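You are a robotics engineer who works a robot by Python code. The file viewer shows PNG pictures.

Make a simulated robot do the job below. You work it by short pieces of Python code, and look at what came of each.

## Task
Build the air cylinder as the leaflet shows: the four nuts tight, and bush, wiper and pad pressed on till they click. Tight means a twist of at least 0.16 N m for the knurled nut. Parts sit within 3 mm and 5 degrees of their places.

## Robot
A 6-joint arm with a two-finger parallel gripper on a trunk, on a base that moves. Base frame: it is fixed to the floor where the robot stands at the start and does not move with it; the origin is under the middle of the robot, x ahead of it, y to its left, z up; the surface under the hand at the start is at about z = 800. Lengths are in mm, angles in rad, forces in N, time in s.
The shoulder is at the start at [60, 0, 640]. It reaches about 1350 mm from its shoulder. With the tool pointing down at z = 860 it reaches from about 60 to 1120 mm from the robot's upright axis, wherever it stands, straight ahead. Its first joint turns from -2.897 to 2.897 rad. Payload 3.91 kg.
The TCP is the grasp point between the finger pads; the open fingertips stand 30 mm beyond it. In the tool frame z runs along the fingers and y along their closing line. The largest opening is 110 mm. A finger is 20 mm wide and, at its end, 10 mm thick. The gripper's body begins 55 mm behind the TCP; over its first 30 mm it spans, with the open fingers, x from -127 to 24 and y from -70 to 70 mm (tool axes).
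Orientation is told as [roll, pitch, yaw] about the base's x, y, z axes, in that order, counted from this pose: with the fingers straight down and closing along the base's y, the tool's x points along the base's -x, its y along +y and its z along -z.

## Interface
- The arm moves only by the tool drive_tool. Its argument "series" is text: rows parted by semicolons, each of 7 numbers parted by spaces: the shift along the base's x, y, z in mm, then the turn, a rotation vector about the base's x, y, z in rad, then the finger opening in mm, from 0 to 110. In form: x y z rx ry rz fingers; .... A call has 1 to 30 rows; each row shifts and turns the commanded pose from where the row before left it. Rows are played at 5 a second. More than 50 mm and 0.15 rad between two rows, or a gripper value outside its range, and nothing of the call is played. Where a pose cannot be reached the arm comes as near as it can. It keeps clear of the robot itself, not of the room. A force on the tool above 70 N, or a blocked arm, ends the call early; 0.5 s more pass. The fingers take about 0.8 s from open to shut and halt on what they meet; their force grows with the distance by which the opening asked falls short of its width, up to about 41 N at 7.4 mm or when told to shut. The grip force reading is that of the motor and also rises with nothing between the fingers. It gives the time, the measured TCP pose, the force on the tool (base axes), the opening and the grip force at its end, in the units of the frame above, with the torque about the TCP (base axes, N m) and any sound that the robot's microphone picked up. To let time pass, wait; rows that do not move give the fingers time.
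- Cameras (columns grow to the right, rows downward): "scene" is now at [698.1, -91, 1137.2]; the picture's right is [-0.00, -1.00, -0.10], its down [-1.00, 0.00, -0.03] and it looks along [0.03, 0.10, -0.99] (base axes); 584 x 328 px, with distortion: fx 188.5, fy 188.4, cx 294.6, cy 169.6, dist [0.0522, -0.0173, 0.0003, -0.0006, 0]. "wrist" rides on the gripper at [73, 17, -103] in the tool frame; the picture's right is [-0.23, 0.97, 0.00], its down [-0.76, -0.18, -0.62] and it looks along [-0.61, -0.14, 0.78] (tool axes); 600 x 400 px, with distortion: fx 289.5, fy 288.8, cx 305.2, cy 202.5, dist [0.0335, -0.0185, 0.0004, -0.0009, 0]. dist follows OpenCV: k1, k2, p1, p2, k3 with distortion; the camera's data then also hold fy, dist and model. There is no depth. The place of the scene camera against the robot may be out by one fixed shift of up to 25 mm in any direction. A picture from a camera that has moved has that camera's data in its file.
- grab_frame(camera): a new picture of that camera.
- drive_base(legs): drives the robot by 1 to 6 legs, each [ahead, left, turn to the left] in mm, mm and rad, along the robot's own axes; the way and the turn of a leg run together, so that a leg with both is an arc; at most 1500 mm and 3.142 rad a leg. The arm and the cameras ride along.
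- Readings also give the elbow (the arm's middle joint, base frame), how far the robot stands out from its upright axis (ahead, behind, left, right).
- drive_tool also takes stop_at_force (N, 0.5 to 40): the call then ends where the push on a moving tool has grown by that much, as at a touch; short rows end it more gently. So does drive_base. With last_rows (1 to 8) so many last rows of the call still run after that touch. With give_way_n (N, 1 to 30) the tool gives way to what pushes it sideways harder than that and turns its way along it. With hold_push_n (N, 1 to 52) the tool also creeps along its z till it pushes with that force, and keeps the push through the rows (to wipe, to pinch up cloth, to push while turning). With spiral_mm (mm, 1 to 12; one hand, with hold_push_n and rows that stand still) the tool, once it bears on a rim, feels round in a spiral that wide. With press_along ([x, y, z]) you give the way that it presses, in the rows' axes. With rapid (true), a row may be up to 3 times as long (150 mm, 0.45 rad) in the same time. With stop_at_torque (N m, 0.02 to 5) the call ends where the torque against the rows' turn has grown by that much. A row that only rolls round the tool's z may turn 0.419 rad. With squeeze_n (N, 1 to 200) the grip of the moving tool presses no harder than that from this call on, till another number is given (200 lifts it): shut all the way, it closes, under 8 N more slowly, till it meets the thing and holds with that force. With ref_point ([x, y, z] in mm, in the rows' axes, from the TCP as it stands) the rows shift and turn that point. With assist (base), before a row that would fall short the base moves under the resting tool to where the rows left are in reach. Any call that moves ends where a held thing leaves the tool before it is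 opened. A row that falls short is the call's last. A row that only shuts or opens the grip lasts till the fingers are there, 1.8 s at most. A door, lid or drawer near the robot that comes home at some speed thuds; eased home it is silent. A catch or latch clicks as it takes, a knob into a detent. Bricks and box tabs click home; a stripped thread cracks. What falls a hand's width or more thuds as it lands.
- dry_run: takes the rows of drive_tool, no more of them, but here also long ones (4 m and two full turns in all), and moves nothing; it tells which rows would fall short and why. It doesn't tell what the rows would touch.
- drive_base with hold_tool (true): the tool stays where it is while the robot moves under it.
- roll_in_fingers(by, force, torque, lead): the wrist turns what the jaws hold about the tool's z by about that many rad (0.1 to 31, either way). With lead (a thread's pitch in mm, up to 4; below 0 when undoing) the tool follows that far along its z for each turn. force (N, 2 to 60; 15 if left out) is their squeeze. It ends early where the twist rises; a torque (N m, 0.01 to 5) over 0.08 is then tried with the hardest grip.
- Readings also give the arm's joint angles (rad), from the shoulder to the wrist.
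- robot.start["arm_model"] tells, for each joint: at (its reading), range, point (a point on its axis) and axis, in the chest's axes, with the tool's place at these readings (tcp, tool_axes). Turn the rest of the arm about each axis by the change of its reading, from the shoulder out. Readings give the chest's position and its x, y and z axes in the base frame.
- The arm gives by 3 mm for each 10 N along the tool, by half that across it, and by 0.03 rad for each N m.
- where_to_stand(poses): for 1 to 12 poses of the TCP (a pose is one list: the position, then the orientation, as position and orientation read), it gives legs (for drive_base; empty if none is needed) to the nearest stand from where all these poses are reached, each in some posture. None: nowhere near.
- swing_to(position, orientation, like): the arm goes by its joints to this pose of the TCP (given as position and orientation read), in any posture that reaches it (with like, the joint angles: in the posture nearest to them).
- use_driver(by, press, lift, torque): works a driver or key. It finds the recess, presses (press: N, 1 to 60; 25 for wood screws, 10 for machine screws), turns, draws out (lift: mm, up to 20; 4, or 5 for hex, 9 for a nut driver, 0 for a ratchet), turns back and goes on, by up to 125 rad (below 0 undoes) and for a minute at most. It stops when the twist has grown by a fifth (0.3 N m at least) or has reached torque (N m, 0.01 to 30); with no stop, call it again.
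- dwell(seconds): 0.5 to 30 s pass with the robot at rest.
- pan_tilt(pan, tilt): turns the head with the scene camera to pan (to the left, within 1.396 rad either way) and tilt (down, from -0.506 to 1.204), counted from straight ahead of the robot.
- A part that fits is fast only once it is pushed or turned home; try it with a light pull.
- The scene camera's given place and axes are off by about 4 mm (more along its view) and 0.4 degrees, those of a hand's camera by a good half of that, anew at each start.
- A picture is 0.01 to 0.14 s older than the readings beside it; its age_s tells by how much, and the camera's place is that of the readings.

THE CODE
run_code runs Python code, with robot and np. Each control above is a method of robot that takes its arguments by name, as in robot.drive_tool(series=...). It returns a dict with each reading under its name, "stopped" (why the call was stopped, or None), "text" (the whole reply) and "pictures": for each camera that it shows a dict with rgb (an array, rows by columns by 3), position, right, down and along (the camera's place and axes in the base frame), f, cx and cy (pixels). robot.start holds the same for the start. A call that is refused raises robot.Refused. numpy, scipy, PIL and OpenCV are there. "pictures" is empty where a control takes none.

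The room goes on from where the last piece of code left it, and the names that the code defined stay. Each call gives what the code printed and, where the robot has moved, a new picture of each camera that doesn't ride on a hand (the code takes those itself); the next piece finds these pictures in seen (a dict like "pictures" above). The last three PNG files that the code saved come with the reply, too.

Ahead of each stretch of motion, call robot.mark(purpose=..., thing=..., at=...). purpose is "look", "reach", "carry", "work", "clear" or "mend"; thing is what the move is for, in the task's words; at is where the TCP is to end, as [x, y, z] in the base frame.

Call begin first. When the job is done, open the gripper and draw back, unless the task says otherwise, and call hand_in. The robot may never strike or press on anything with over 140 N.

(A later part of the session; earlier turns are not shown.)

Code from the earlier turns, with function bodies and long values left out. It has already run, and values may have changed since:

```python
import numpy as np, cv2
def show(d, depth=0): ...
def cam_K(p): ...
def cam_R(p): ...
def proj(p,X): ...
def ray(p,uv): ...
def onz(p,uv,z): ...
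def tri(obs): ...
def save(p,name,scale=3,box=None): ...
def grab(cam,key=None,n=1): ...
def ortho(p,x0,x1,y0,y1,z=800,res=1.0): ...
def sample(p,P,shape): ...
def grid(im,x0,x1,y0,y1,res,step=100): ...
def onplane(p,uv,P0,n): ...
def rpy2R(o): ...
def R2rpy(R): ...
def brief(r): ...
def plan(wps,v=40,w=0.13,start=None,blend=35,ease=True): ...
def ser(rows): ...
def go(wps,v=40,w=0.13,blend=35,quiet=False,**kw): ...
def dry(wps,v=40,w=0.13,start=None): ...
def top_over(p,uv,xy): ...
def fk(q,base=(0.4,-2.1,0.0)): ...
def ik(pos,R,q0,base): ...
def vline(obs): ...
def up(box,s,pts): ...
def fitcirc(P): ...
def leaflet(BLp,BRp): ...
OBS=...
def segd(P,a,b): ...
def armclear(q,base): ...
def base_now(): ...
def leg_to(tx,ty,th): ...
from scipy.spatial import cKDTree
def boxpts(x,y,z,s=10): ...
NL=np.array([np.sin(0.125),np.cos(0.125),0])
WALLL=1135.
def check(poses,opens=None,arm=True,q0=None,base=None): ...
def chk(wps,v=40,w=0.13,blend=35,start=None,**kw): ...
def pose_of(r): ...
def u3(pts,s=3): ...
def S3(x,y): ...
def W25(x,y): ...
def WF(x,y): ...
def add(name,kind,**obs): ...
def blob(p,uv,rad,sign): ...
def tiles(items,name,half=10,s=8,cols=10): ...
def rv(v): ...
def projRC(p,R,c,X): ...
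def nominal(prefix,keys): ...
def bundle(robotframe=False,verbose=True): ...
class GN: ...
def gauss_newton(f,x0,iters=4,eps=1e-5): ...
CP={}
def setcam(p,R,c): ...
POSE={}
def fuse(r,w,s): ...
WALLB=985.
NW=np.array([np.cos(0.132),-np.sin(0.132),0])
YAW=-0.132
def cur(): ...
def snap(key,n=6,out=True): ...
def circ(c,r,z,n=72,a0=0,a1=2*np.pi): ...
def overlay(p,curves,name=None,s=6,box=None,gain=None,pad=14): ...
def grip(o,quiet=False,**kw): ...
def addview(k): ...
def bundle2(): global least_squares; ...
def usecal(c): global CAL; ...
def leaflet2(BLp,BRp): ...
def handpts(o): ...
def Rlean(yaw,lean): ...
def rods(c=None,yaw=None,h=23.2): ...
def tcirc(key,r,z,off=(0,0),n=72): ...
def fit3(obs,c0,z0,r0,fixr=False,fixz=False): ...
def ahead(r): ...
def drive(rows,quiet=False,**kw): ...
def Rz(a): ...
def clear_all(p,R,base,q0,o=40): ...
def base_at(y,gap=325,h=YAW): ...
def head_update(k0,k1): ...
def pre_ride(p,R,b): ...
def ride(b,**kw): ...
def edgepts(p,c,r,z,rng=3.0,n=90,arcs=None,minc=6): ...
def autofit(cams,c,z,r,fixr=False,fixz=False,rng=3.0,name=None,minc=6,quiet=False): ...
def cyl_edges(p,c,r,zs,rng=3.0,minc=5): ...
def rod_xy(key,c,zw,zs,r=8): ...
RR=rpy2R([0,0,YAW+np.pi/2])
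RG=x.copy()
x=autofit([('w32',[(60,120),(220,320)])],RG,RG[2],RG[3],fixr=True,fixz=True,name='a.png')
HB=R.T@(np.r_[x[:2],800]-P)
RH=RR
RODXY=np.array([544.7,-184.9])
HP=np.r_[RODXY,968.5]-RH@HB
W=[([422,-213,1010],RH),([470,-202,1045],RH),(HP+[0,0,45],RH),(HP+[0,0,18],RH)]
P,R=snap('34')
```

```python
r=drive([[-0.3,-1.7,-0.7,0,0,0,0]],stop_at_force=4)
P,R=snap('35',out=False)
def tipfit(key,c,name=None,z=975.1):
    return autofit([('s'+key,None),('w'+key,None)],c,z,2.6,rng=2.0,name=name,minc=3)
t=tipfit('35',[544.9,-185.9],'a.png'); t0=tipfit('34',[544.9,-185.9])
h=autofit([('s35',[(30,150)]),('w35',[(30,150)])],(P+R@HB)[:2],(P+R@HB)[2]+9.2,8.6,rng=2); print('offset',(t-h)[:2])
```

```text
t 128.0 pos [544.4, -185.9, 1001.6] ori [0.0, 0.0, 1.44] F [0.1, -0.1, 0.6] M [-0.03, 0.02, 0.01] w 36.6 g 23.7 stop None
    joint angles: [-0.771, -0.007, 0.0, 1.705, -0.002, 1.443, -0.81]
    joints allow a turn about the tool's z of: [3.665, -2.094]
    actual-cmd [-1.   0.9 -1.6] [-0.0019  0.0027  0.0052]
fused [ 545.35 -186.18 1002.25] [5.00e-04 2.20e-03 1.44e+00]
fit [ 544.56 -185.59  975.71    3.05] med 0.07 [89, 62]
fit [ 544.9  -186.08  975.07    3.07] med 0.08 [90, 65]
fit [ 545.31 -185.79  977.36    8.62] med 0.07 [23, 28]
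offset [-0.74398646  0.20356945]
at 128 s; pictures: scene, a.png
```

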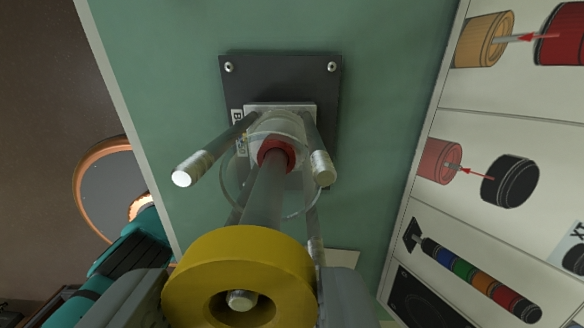

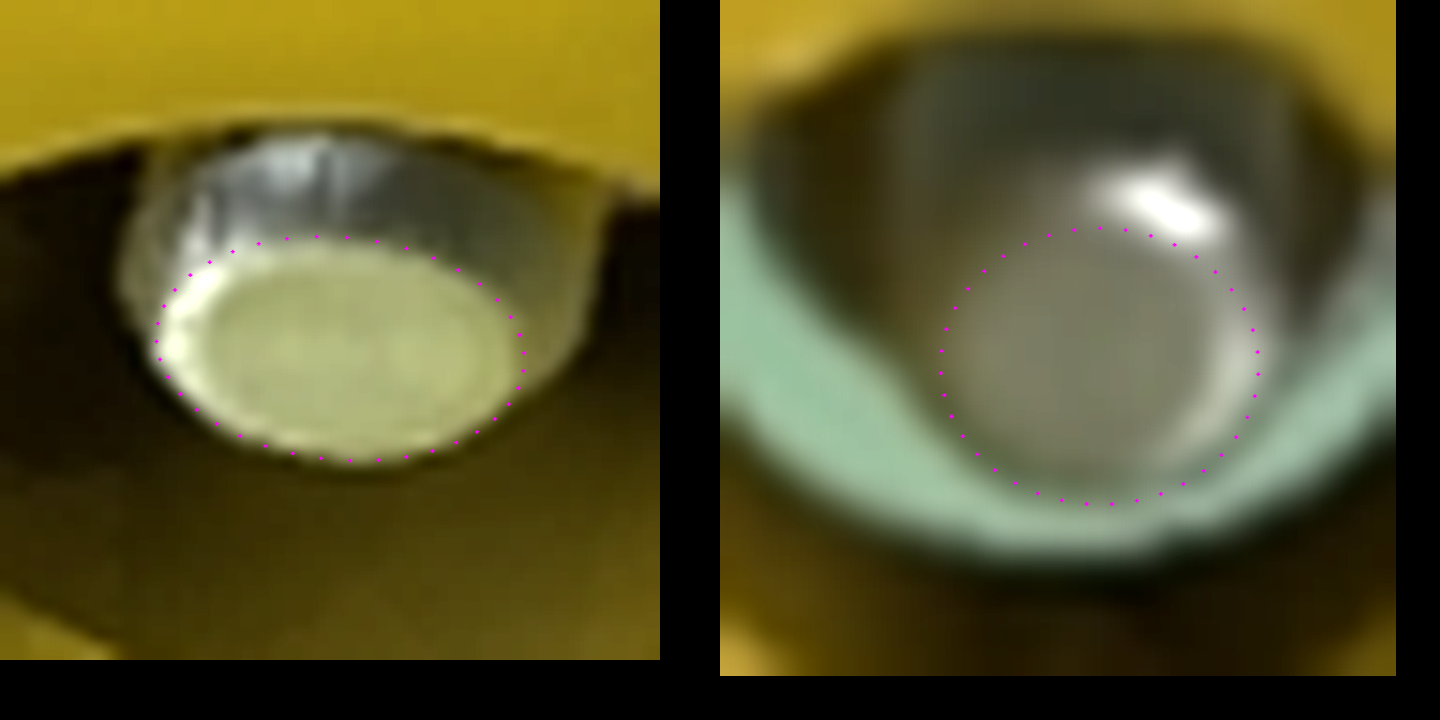

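```python
rows=[[-0.5,0.1,-1,0,0,0,0],[0,0,-2,0,0,0,0],[0,0,-3,0,0,0,0]]+[[0,0,-6,0,0,0,0]]*8
robot.mark(purpose='carry',thing='yellow ring',at=[544.8,-186,948])
r=drive(rows,stop_at_force=5)
P,R=snap('36')
```

```text
t 129.3 pos [543.0, -186.9, 999.8] ori [0.0, 0.0, 1.44] F [0.5, 0.1, 0.6] M [-0.02, 0.0, -0.03] w 36.6 g 24.1 stop stopped in row 4: the force on the tool changed by as much as was asked; the commanded pose now lies on the row's line, as far along as the tool got
    joint angles: [-0.771, -0.012, 0.0, 1.716, -0.003, 1.436, -0.808]
    joints allow a turn about the tool's z of: [3.665, -2.094]
    stopped in row 4: the force on the tool changed by as much as was asked; the commanded pose now lies on the row's line, as far along as the tool got
fused [ 543.57 -186.59  999.35] [-2.0000e-04  2.3000e-03  1.4408e+00]
at 129 s; pictures: scene, s.png, w.png
```

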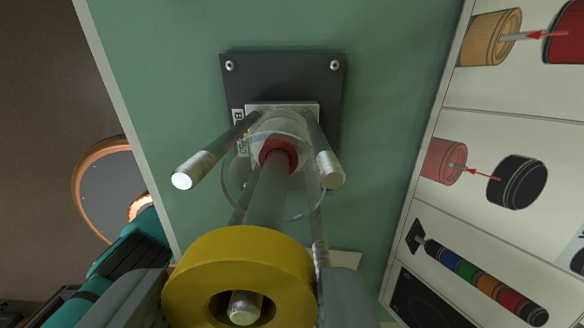

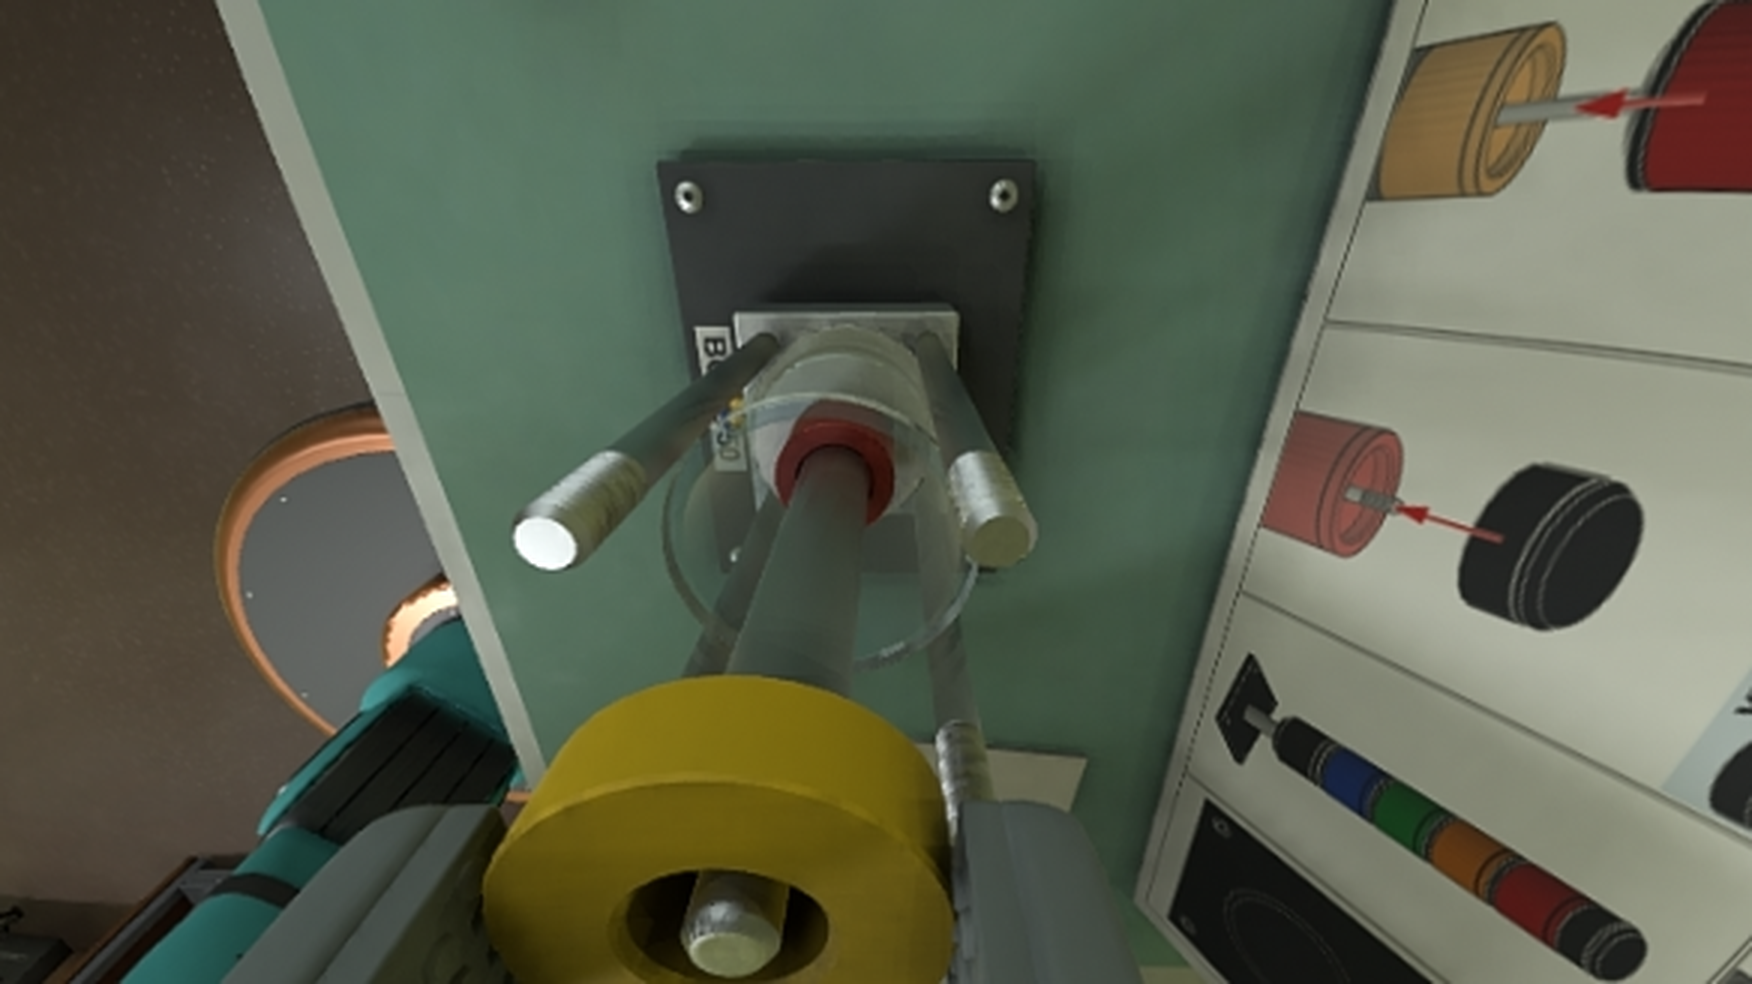

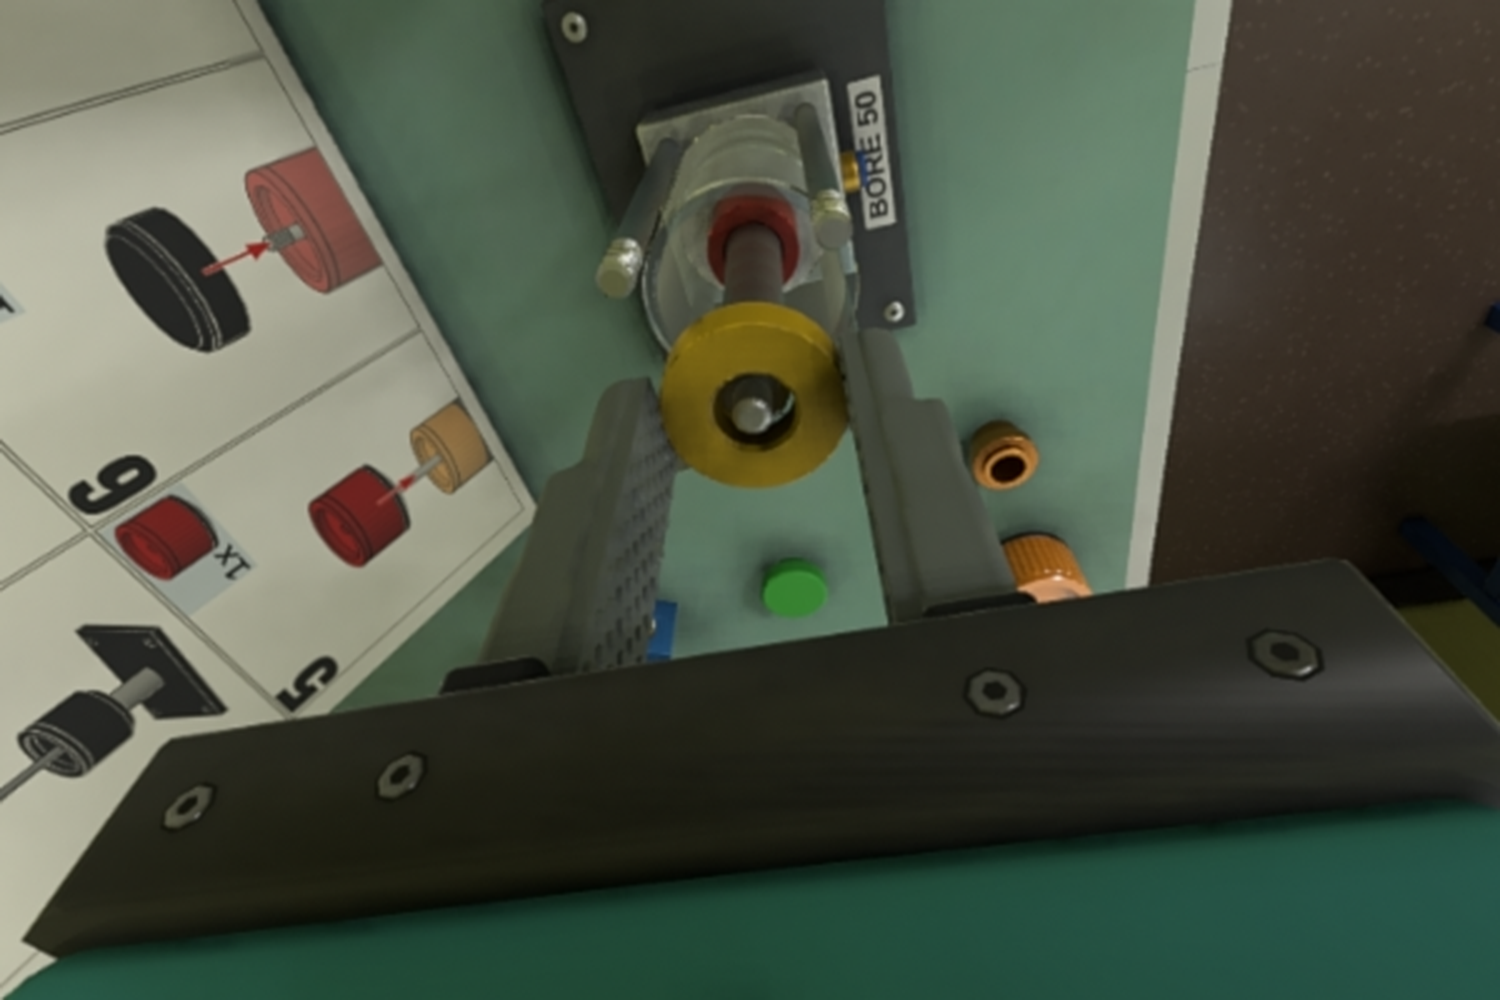

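```python
t=tri([(CP['s36'],S3(727,954)),(CP['w36'],W25(750,412))]); print(t)
h=autofit([('s36',[(30,150)]),('w36',[(30,150)])],(P+R@HB)[:2],(P+R@HB)[2]+9.2,8.6,rng=2); d=(t[0]-h[:3])[:2]; print('offset',d)
r=drive([[d[0],d[1],1.0,0,0,0,0]])
P,R=snap('37',out=False)
t=tipfit('37',[544.9,-185.9],'a.png'); h=autofit([('s37',[(30,150)]),('w37',[(30,150)])],(P+R@HB)[:2],(P+R@HB)[2]+9.2,8.6,rng=2,name='b.png'); print('offset',(t-h)[:2])
```

```text
(array([ 543.95658826, -186.95116649,  975.41758946]), [0.24, 0.24])
fit [ 543.51 -186.31  974.47    8.59] med 0.05 [23, 28]
offset [ 0.44242767 -0.64272824]
t 129.8 pos [543.7, -186.9, 999.4] ori [0.0, 0.0, 1.44] F [0.1, 0.6, 0.7] M [0.02, 0.02, 0.02] w 36.6 g 24.2 stop None
    joint angles: [-0.771, -0.012, 0.0, 1.714, -0.003, 1.436, -0.808]
    joints allow a turn about the tool's z of: [3.665, -2.094]
    actual-cmd [-0.3  0.3 -1. ] [ 0.0023 -0.0002 -0.0008]
fused [ 543.77 -186.62  999.39] [-2.0000e-04  2.3000e-03  1.4408e+00]
fit [ 544.43 -186.43  975.94    3.82] med 0.08 [35, 90]
fit [ 543.72 -186.34  974.51    8.6 ] med 0.06 [23, 28]
offset [ 0.71772023 -0.09398216]
at 130 s; pictures: scene, a.png, b.png
```

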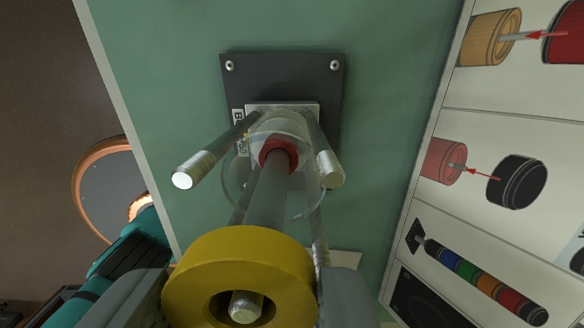

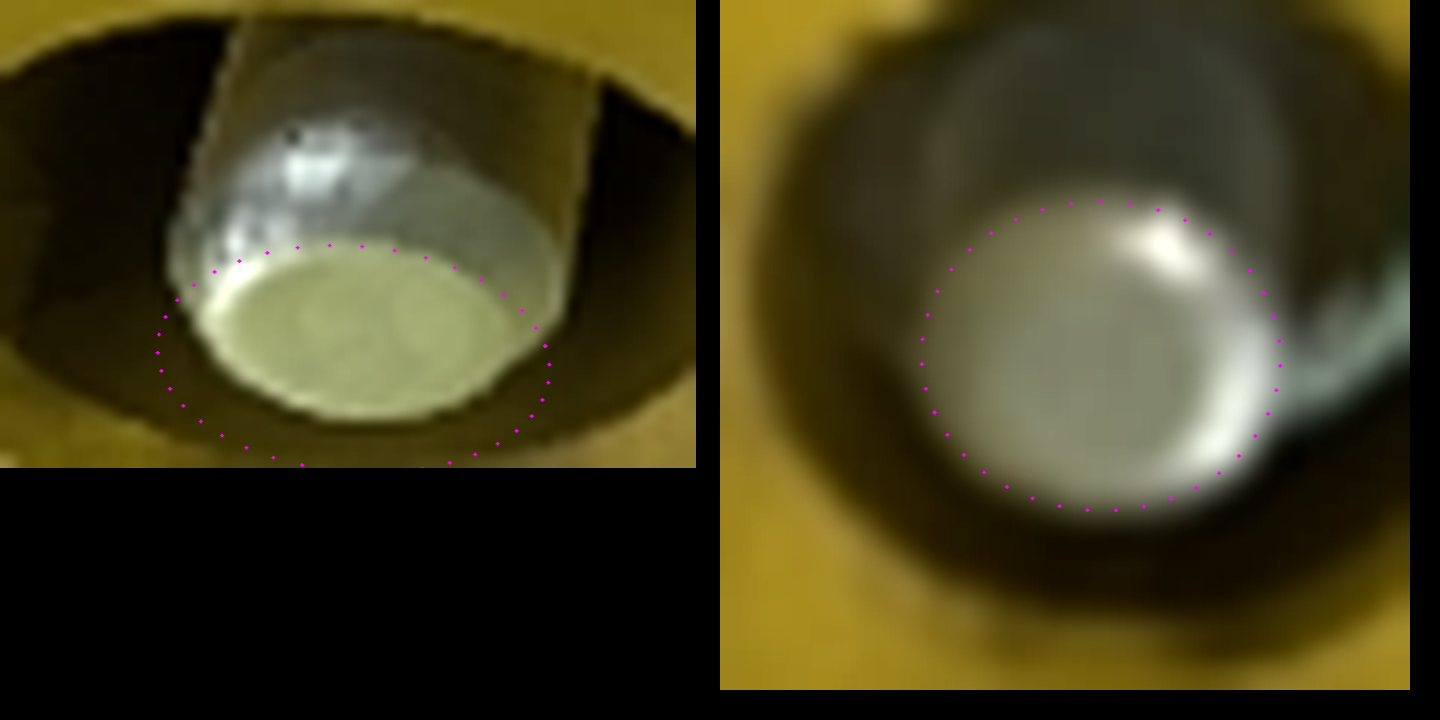

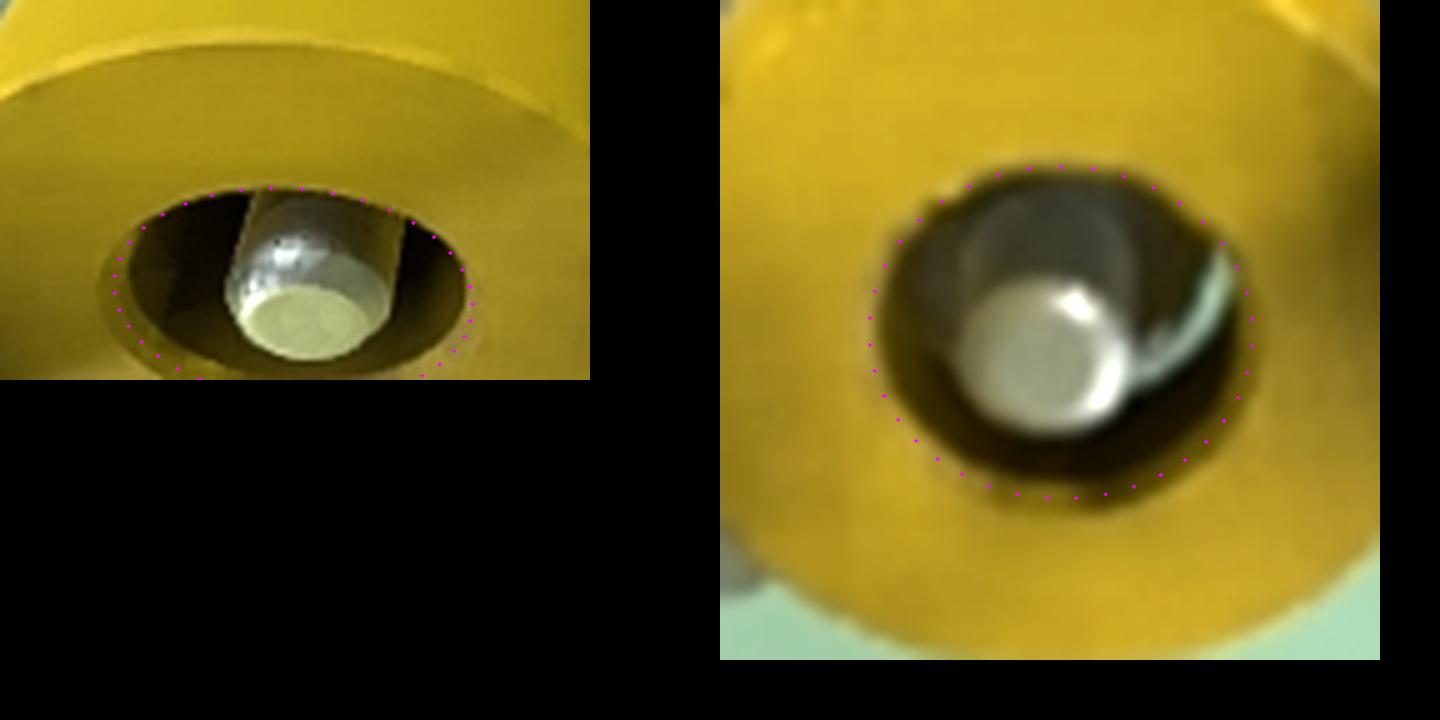

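```python
rows=[[0.4,0,-0.7,0,0,0.04,0],[0,0,-0.8,0,0,0.04,0],[0,0,-1,0,0,0.04,0],[0,0,-1.5,0,0,-0.04,0],[0,0,-2,0,0,-0.04,0],[0,0,-4,0,0,-0.04,0]]+[[0,0,-6,0,0,0,0]]*7
r=drive(rows,stop_at_force=9)
P,R=snap('38')
```

```text
t 133.2 pos [544.8, -186.2, 949.8] ori [0.004, -0.006, 1.438] F [-0.9, 0.0, 0.4] M [0.0, 0.02, 0.01] w 36.2 g 23.6 stop None
    joint angles: [-0.768, -0.002, 0.0, 1.794, 0.005, 1.346, -0.81]
    joints allow a turn about the tool's z of: [3.665, -2.094]
    actual-cmd [0.4 1.  1.4] [ 0.0088  0.003  -0.0028]
fused [ 545.04 -186.06  950.16] [ 0.0036 -0.0036  1.4369]
at 133 s; pictures: scene, s.png, w.png
```

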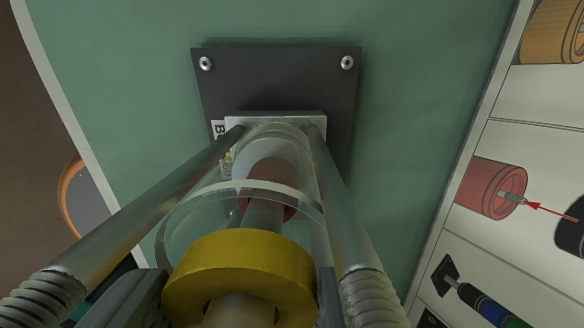

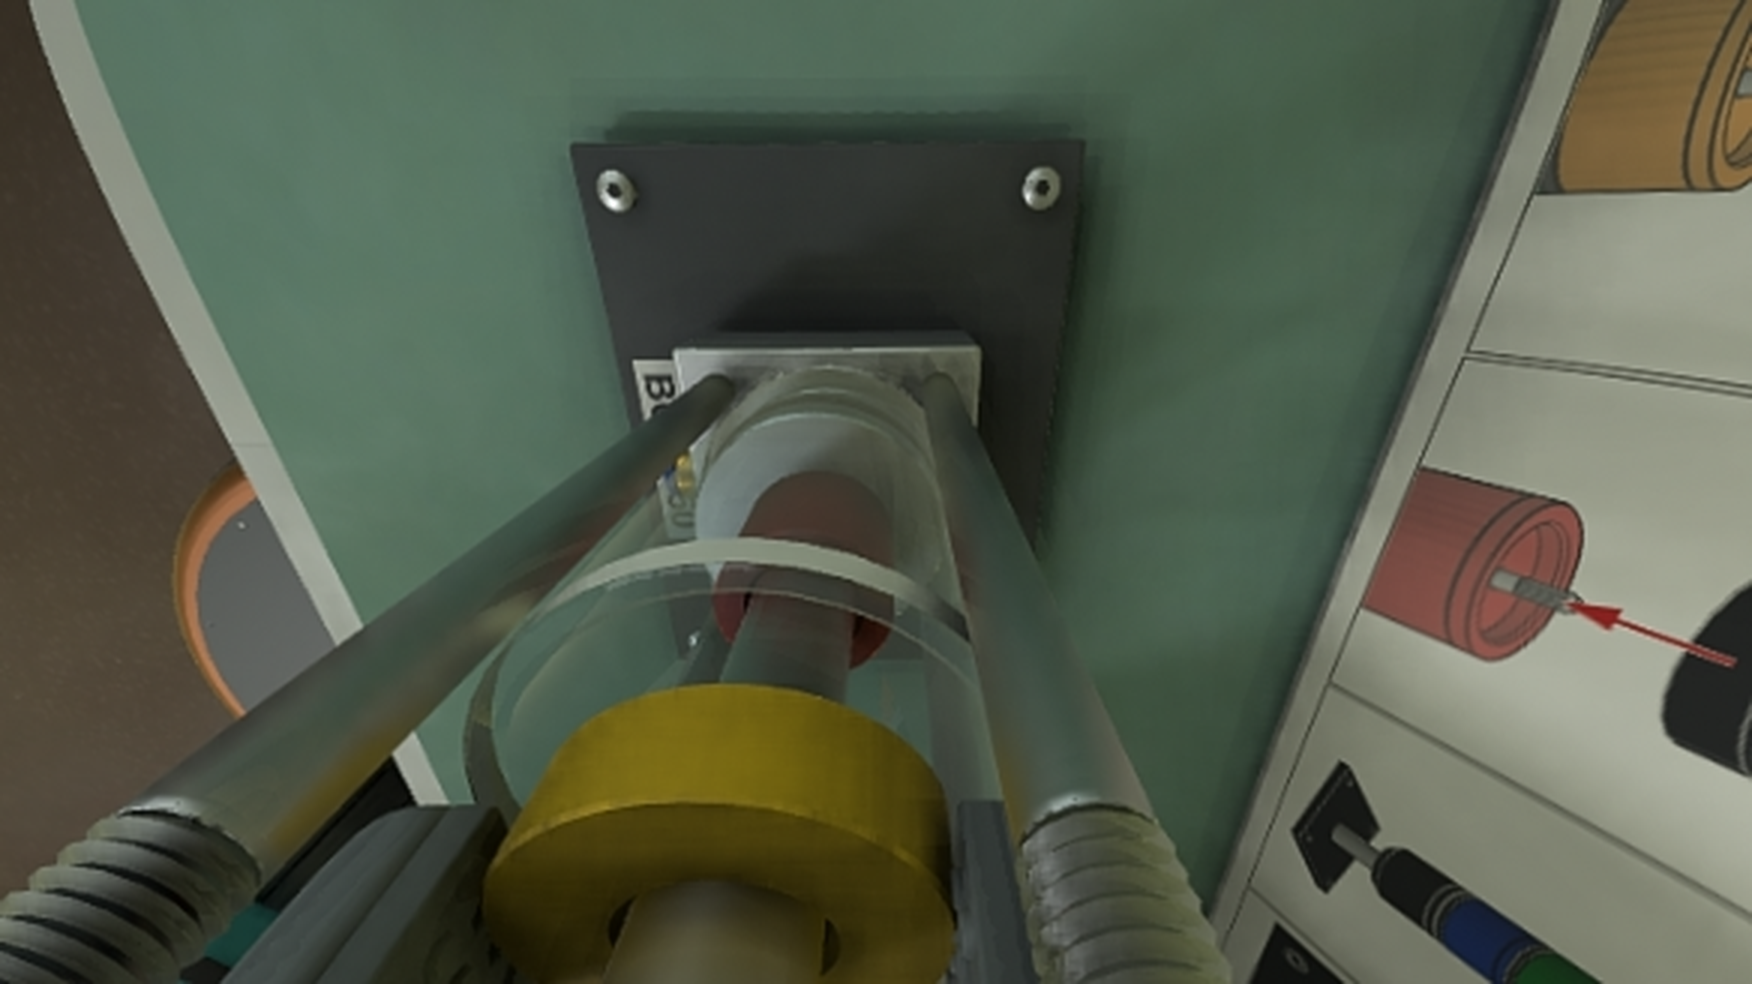

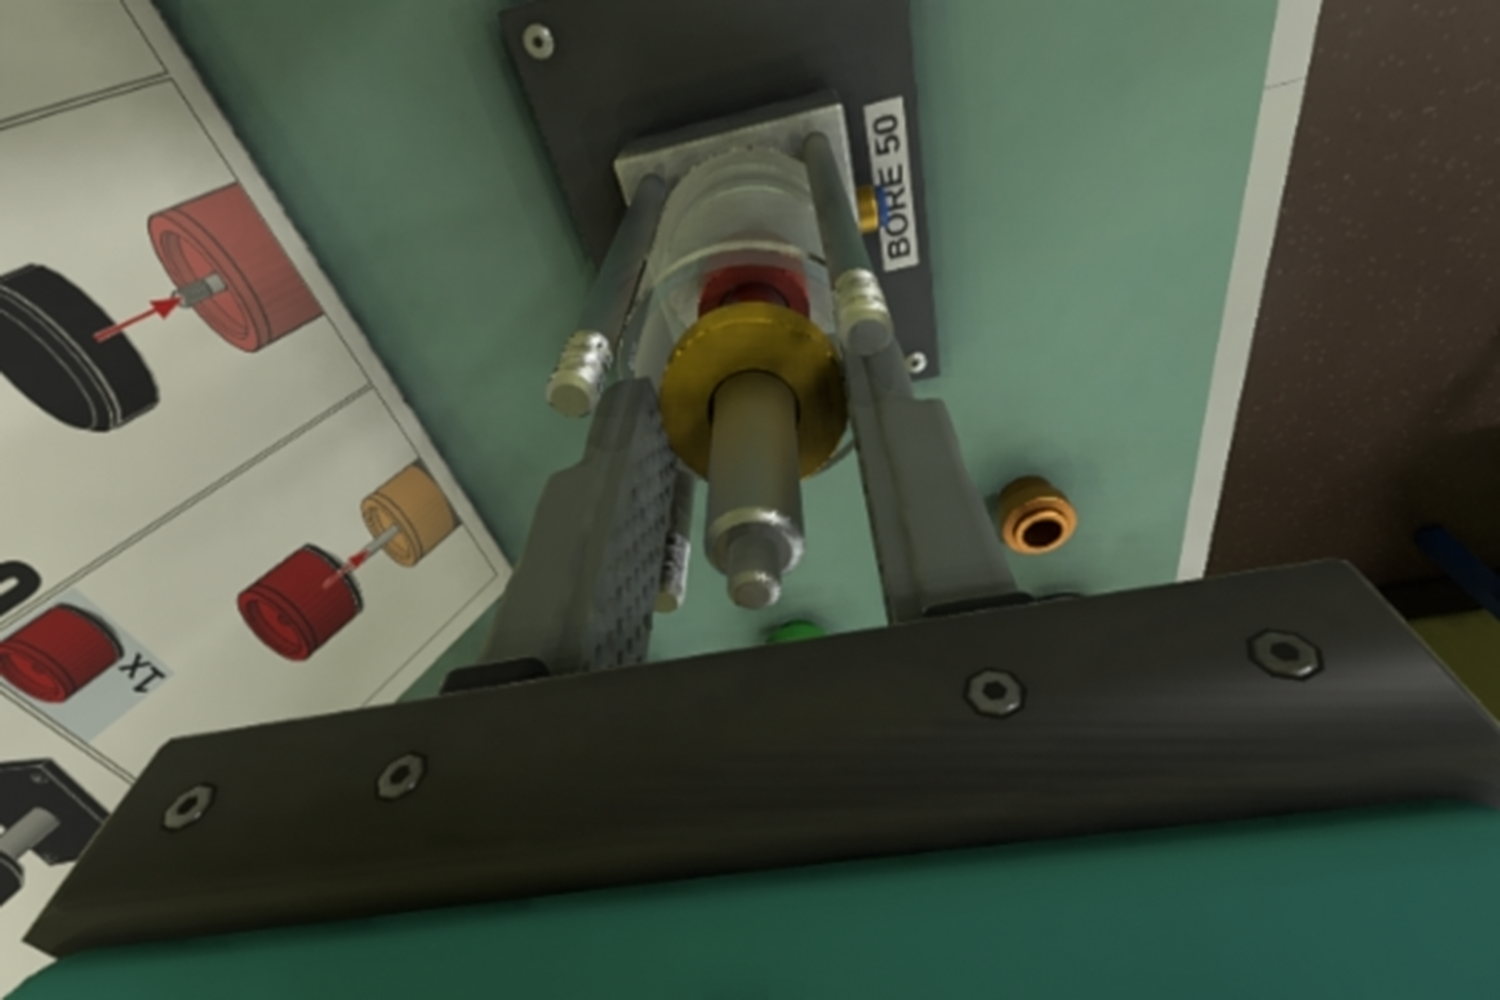

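```python
robot.mark(purpose='clear',thing='yellow ring',at=[545,-186,1040])
r=grip(47)
P,R=snap('39')
TREES={k:cKDTree(P_) for k,P_ in OBS.items() if k!='edge'}
def clear_all(p,R,base,q0,o=40):
    q,e=ik(p,R,q0,base); tcp,_,pts=fk(q,base); out={}
    for k in ('air','signal','left','srod','cyl'):
        out['fore-'+k]=segd(OBS[k],pts[4],pts[5])-41; out['wl-'+k]=segd(OBS[k],pts[5],pts[6])-45
        out['elb-'+k]=min(segd(OBS[k],pts[3],pts[4])-50,segd(OBS[k],pts[2],pts[3])-55)
    out['upper-edge']=min(segd(OBS['edge'],pts[1],pts[2]),segd(OBS['edge'],pts[2],pts[3]))-60
    for hk,H in handpts(o).items():
        Wp=H@R.T+p
        for k in ('air','signal','left','srod','cyl'): out[hk+'-'+k]=TREES[k].query(Wp)[0].min()
        out[hk+'-wall']=WALLB-(Wp@NW).max(); out[hk+'-lwall']=WALLL-(Wp@NL).max()
        if hk!='fing': out[hk+'-table']=Wp[:,2].min()-800
    return q,e,out
for by in (-50,30,110,190):
    for yaw in (2.36,2.0,-1.57):
        q,e,out=clear_all(np.array([913.4,2,832.]),rpy2R([0,0,YAW+yaw]),base_at(by,330),[0,0.4,0,1.4,0,1.3,-yaw*0.9]); print(by,yaw,round(e,1),{k:round(v) for k,v in out.items() if v<50})
```

```text
t 133.8 pos [546.0, -188.1, 949.6] ori [0.005, -0.004, 1.438] F [0.2, -0.9, -0.2] M [-0.02, -0.03, 0.01] w 46.4 g 0.2 stop None
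    mean force: [0.08, 0.4, 0.56]
    joint angles: [-0.766, -0.002, 0.0, 1.796, 0.005, 1.346, -0.812]
    joints allow a turn about the tool's z of: [3.665, -2.094]
    actual-cmd [ 1.6 -0.9  1.2] [ 0.007   0.0043 -0.0028]
fused [ 545.87 -187.86  949.28] [ 0.0053 -0.0025  1.4374]
-50 2.36 0.0 {'fore-signal': 47, 'palm-wall': 20, 'cam-wall': 15, 'wrist-wall': 20}
-50 2.0 0.0 {'fore-signal': 47, 'fing-wall': 47, 'palm-wall': 14, 'cam-wall': 40, 'wrist-signal': 49, 'wrist-wall': 24}
-50 -1.57 0.0 {'fore-signal': 47, 'fing-wall': 48, 'palm-wall': 18, 'head-signal': 39, 'head-wall': 40, 'cam-wall': 43, 'wrist-wall': 38}
30 2.36 0.0 {'palm-wall': 20, 'cam-wall': 15, 'wrist-wall': 20}
30 2.0 0.0 {'fing-wall': 47, 'palm-wall': 14, 'cam-wall': 40, 'wrist-signal': 49, 'wrist-wall': 24}
30 -1.57 0.0 {'fing-wall': 48, 'palm-wall': 18, 'head-signal': 39, 'head-wall': 40, 'cam-wall': 43, 'wrist-wall': 38}
110 2.36 0.0 {'palm-wall': 20, 'cam-wall': 15, 'wrist-wall': 20}
110 2.0 0.0 {'fing-wall': 47, 'palm-wall': 14, 'cam-wall': 40, 'wrist-signal': 49, 'wrist-wall': 24}
110 -1.57 0.0 {'fing-wall': 48, 'palm-wall': 18, 'head-signal': 39, 'head-wall': 40, 'cam-wall': 43, 'wrist-wall': 38}
190 2.36 0.0 {'palm-wall': 20, 'cam-wall': 15, 'wrist-wall': 20}
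190 2.0 0.0 {'fing-wall': 47, 'palm-wall': 14, 'cam-wall': 40, 'wrist-signal': 49, 'wrist-wall': 24}
190 -1.57 0.0 {'fing-wall': 48, 'palm-wall': 18, 'head-signal': 39, 'head-wall': 40, 'cam-wall': 43, 'wrist-wall': 38}
at 134 s; pictures: scene, s.png, w.png
```

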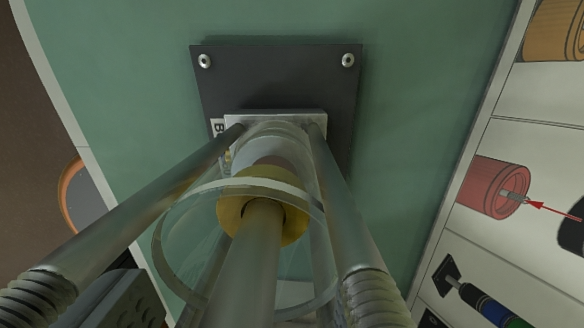

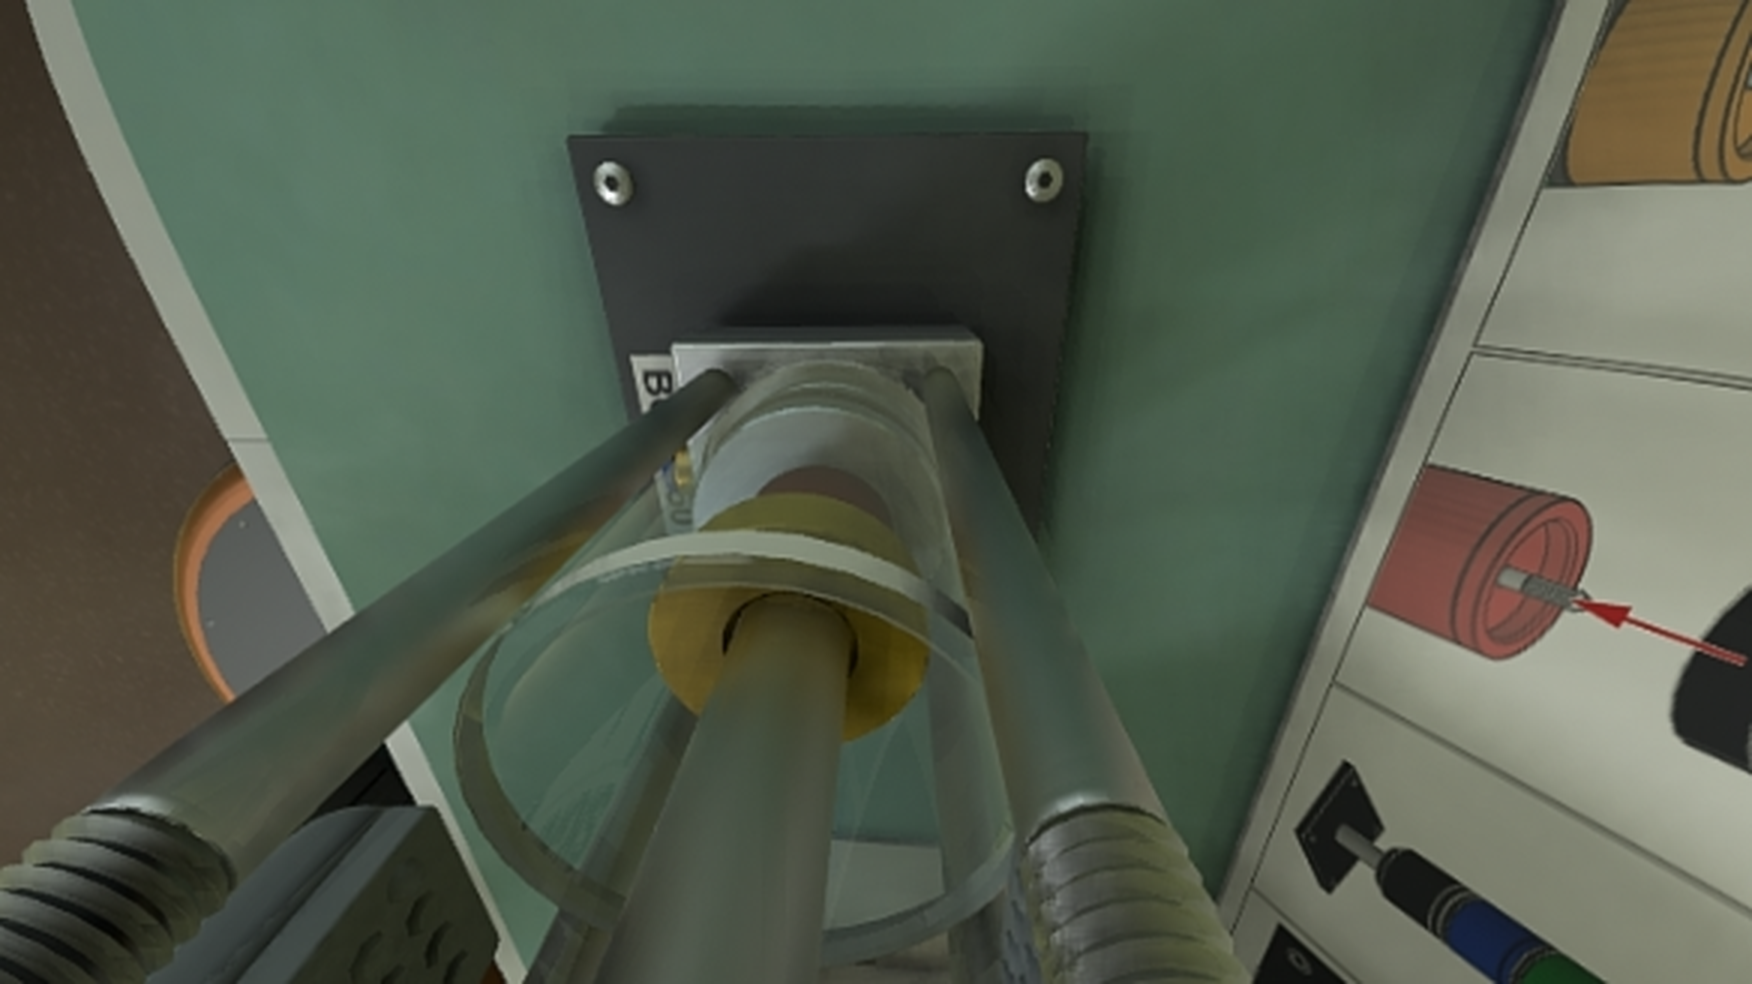

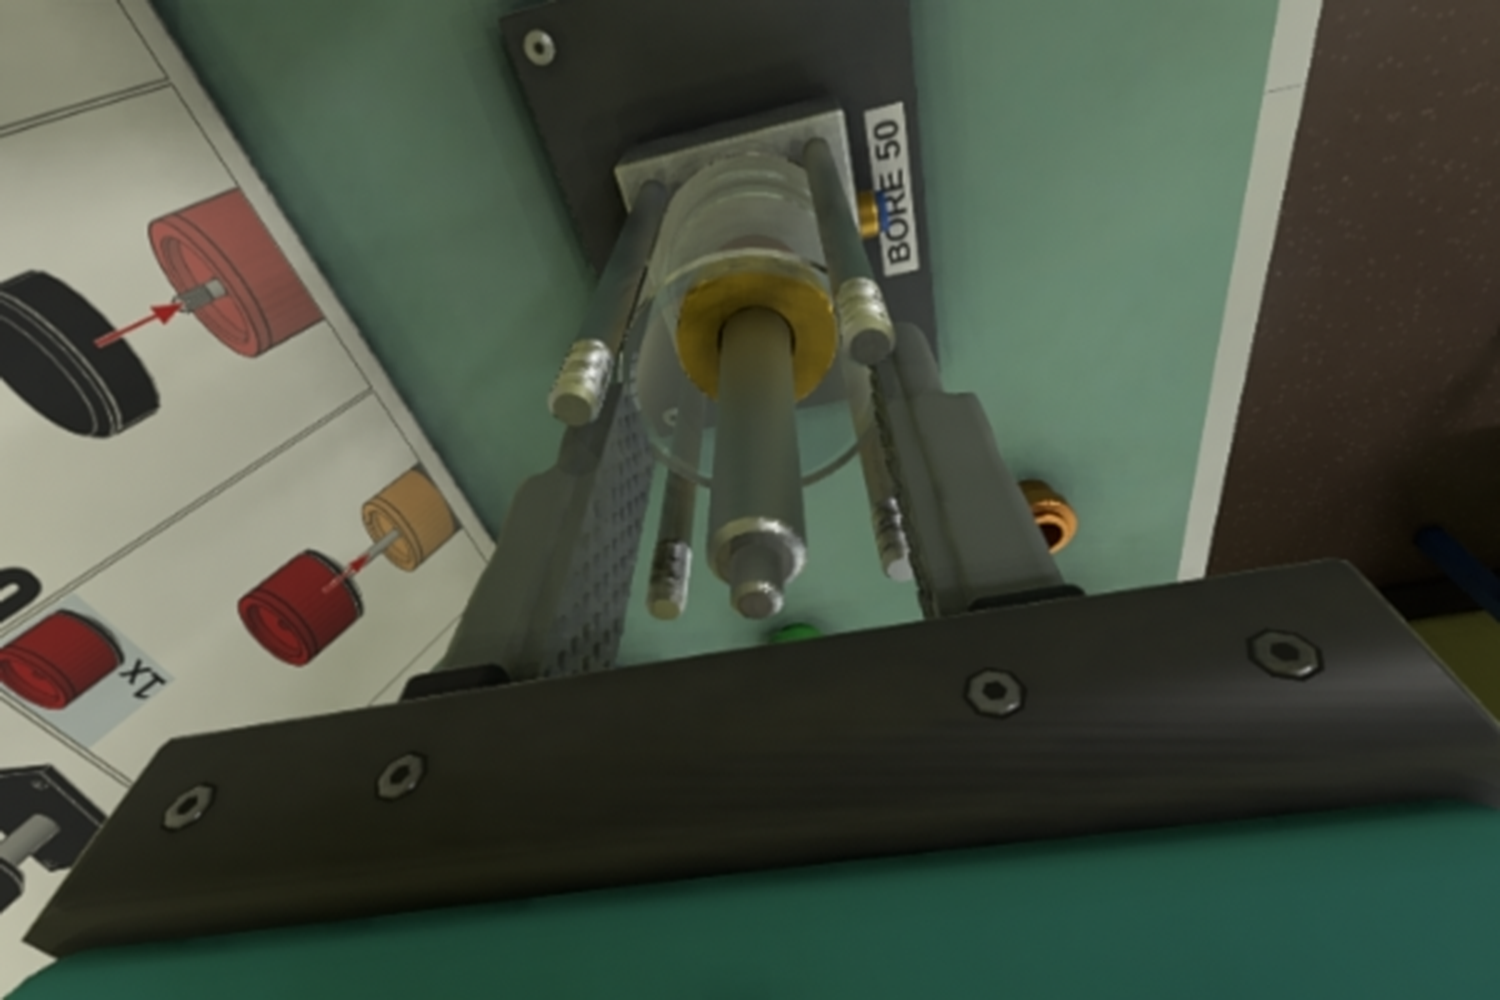

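```python
x=autofit([('s39',[(150,220),(320,30)]),('w39',[(150,230),(310,30)])],[544.8,-185.5],888,18.6,fixr=True,rng=4)
CAPC=np.array([518.05,258.2]); CAPY=0.631; RC=rpy2R([0,0,CAPY]); b_=(72,-30,YAW)
p_,R_=pre_ride([CAPC[0],CAPC[1],1040],RC,b_)
W=[([545.3,-186.5,1030],None,48),(p_,R_,84)]
rows=chk(W,v=34,blend=20)
robot.mark(purpose='reach',thing='blue cap',at=[518,258,835])
r=go(W,v=34,blend=20); r=ride(b_)
W=[([CAPC[0],CAPC[1],930],RC),([CAPC[0],CAPC[1],885],RC)]
rows=chk(W,v=30); r=go(W,v=30)
P,R=snap('40')
```

```text
fit [ 545.76 -185.77  890.83   18.6 ] med 0.13 [39, 41]
11 rows
close: {'fing-cyl': (11, 0), 'palm-cyl': (40, 0), 'head-cyl': (45, 0)} ik err 0.0 q end [-0.78 -0.18  0.    1.82  0.    1.51  0.02]
t 137.1 pos [451.6, -240.7, 1041.0] ori [-0.007, 0.001, 0.626] F [-0.1, -0.2, -0.1] M [0.02, -0.03, 0.02] w 84.7 g 0.0 stop None
    joint angles: [-0.796, -0.19, 0.0, 1.815, -0.009, 1.517, 0.03]
    joints allow a turn about the tool's z of: [2.967, -2.967]
    actual-cmd [0.6 0.5 1.9] [ 0.001  -0.004  -0.0024]
t 140.0 pos [519.2, 266.3, 1042.5] ori [-0.007, -0.001, 0.633] F [-0.2, 0.3, 0.4] M [-0.02, 0.0, 0.06] w 84.7 g 0.0 stop None
    joint angles: [-0.794, -0.192, 0.0, 1.817, -0.009, 1.517, 0.028]
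base [ 72.4   -23.1    -0.132]
8 rows
close: {} ik err 0.0 q end [-0.77 -0.16  0.    2.08  0.    1.22  0.01]
t 142.8 pos [519.7, 260.2, 882.3] ori [0.003, 0.003, 0.632] F [-0.4, -0.1, -0.6] M [0.02, 0.0, 0.03] w 84.7 g 0.1 stop None
    joint angles: [-0.78, -0.164, 0.0, 2.082, 0.002, 1.225, 0.014]
    joints allow a turn about the tool's z of: [2.967, -2.967]
    actual-cmd [ 1.7  2.  -2.7] [0.0007 0.0042 0.001 ]
fused [519.71 259.62 882.83] [0.002  0.0039 0.6311]
at 143 s; pictures: scene, s.png, w.png
```

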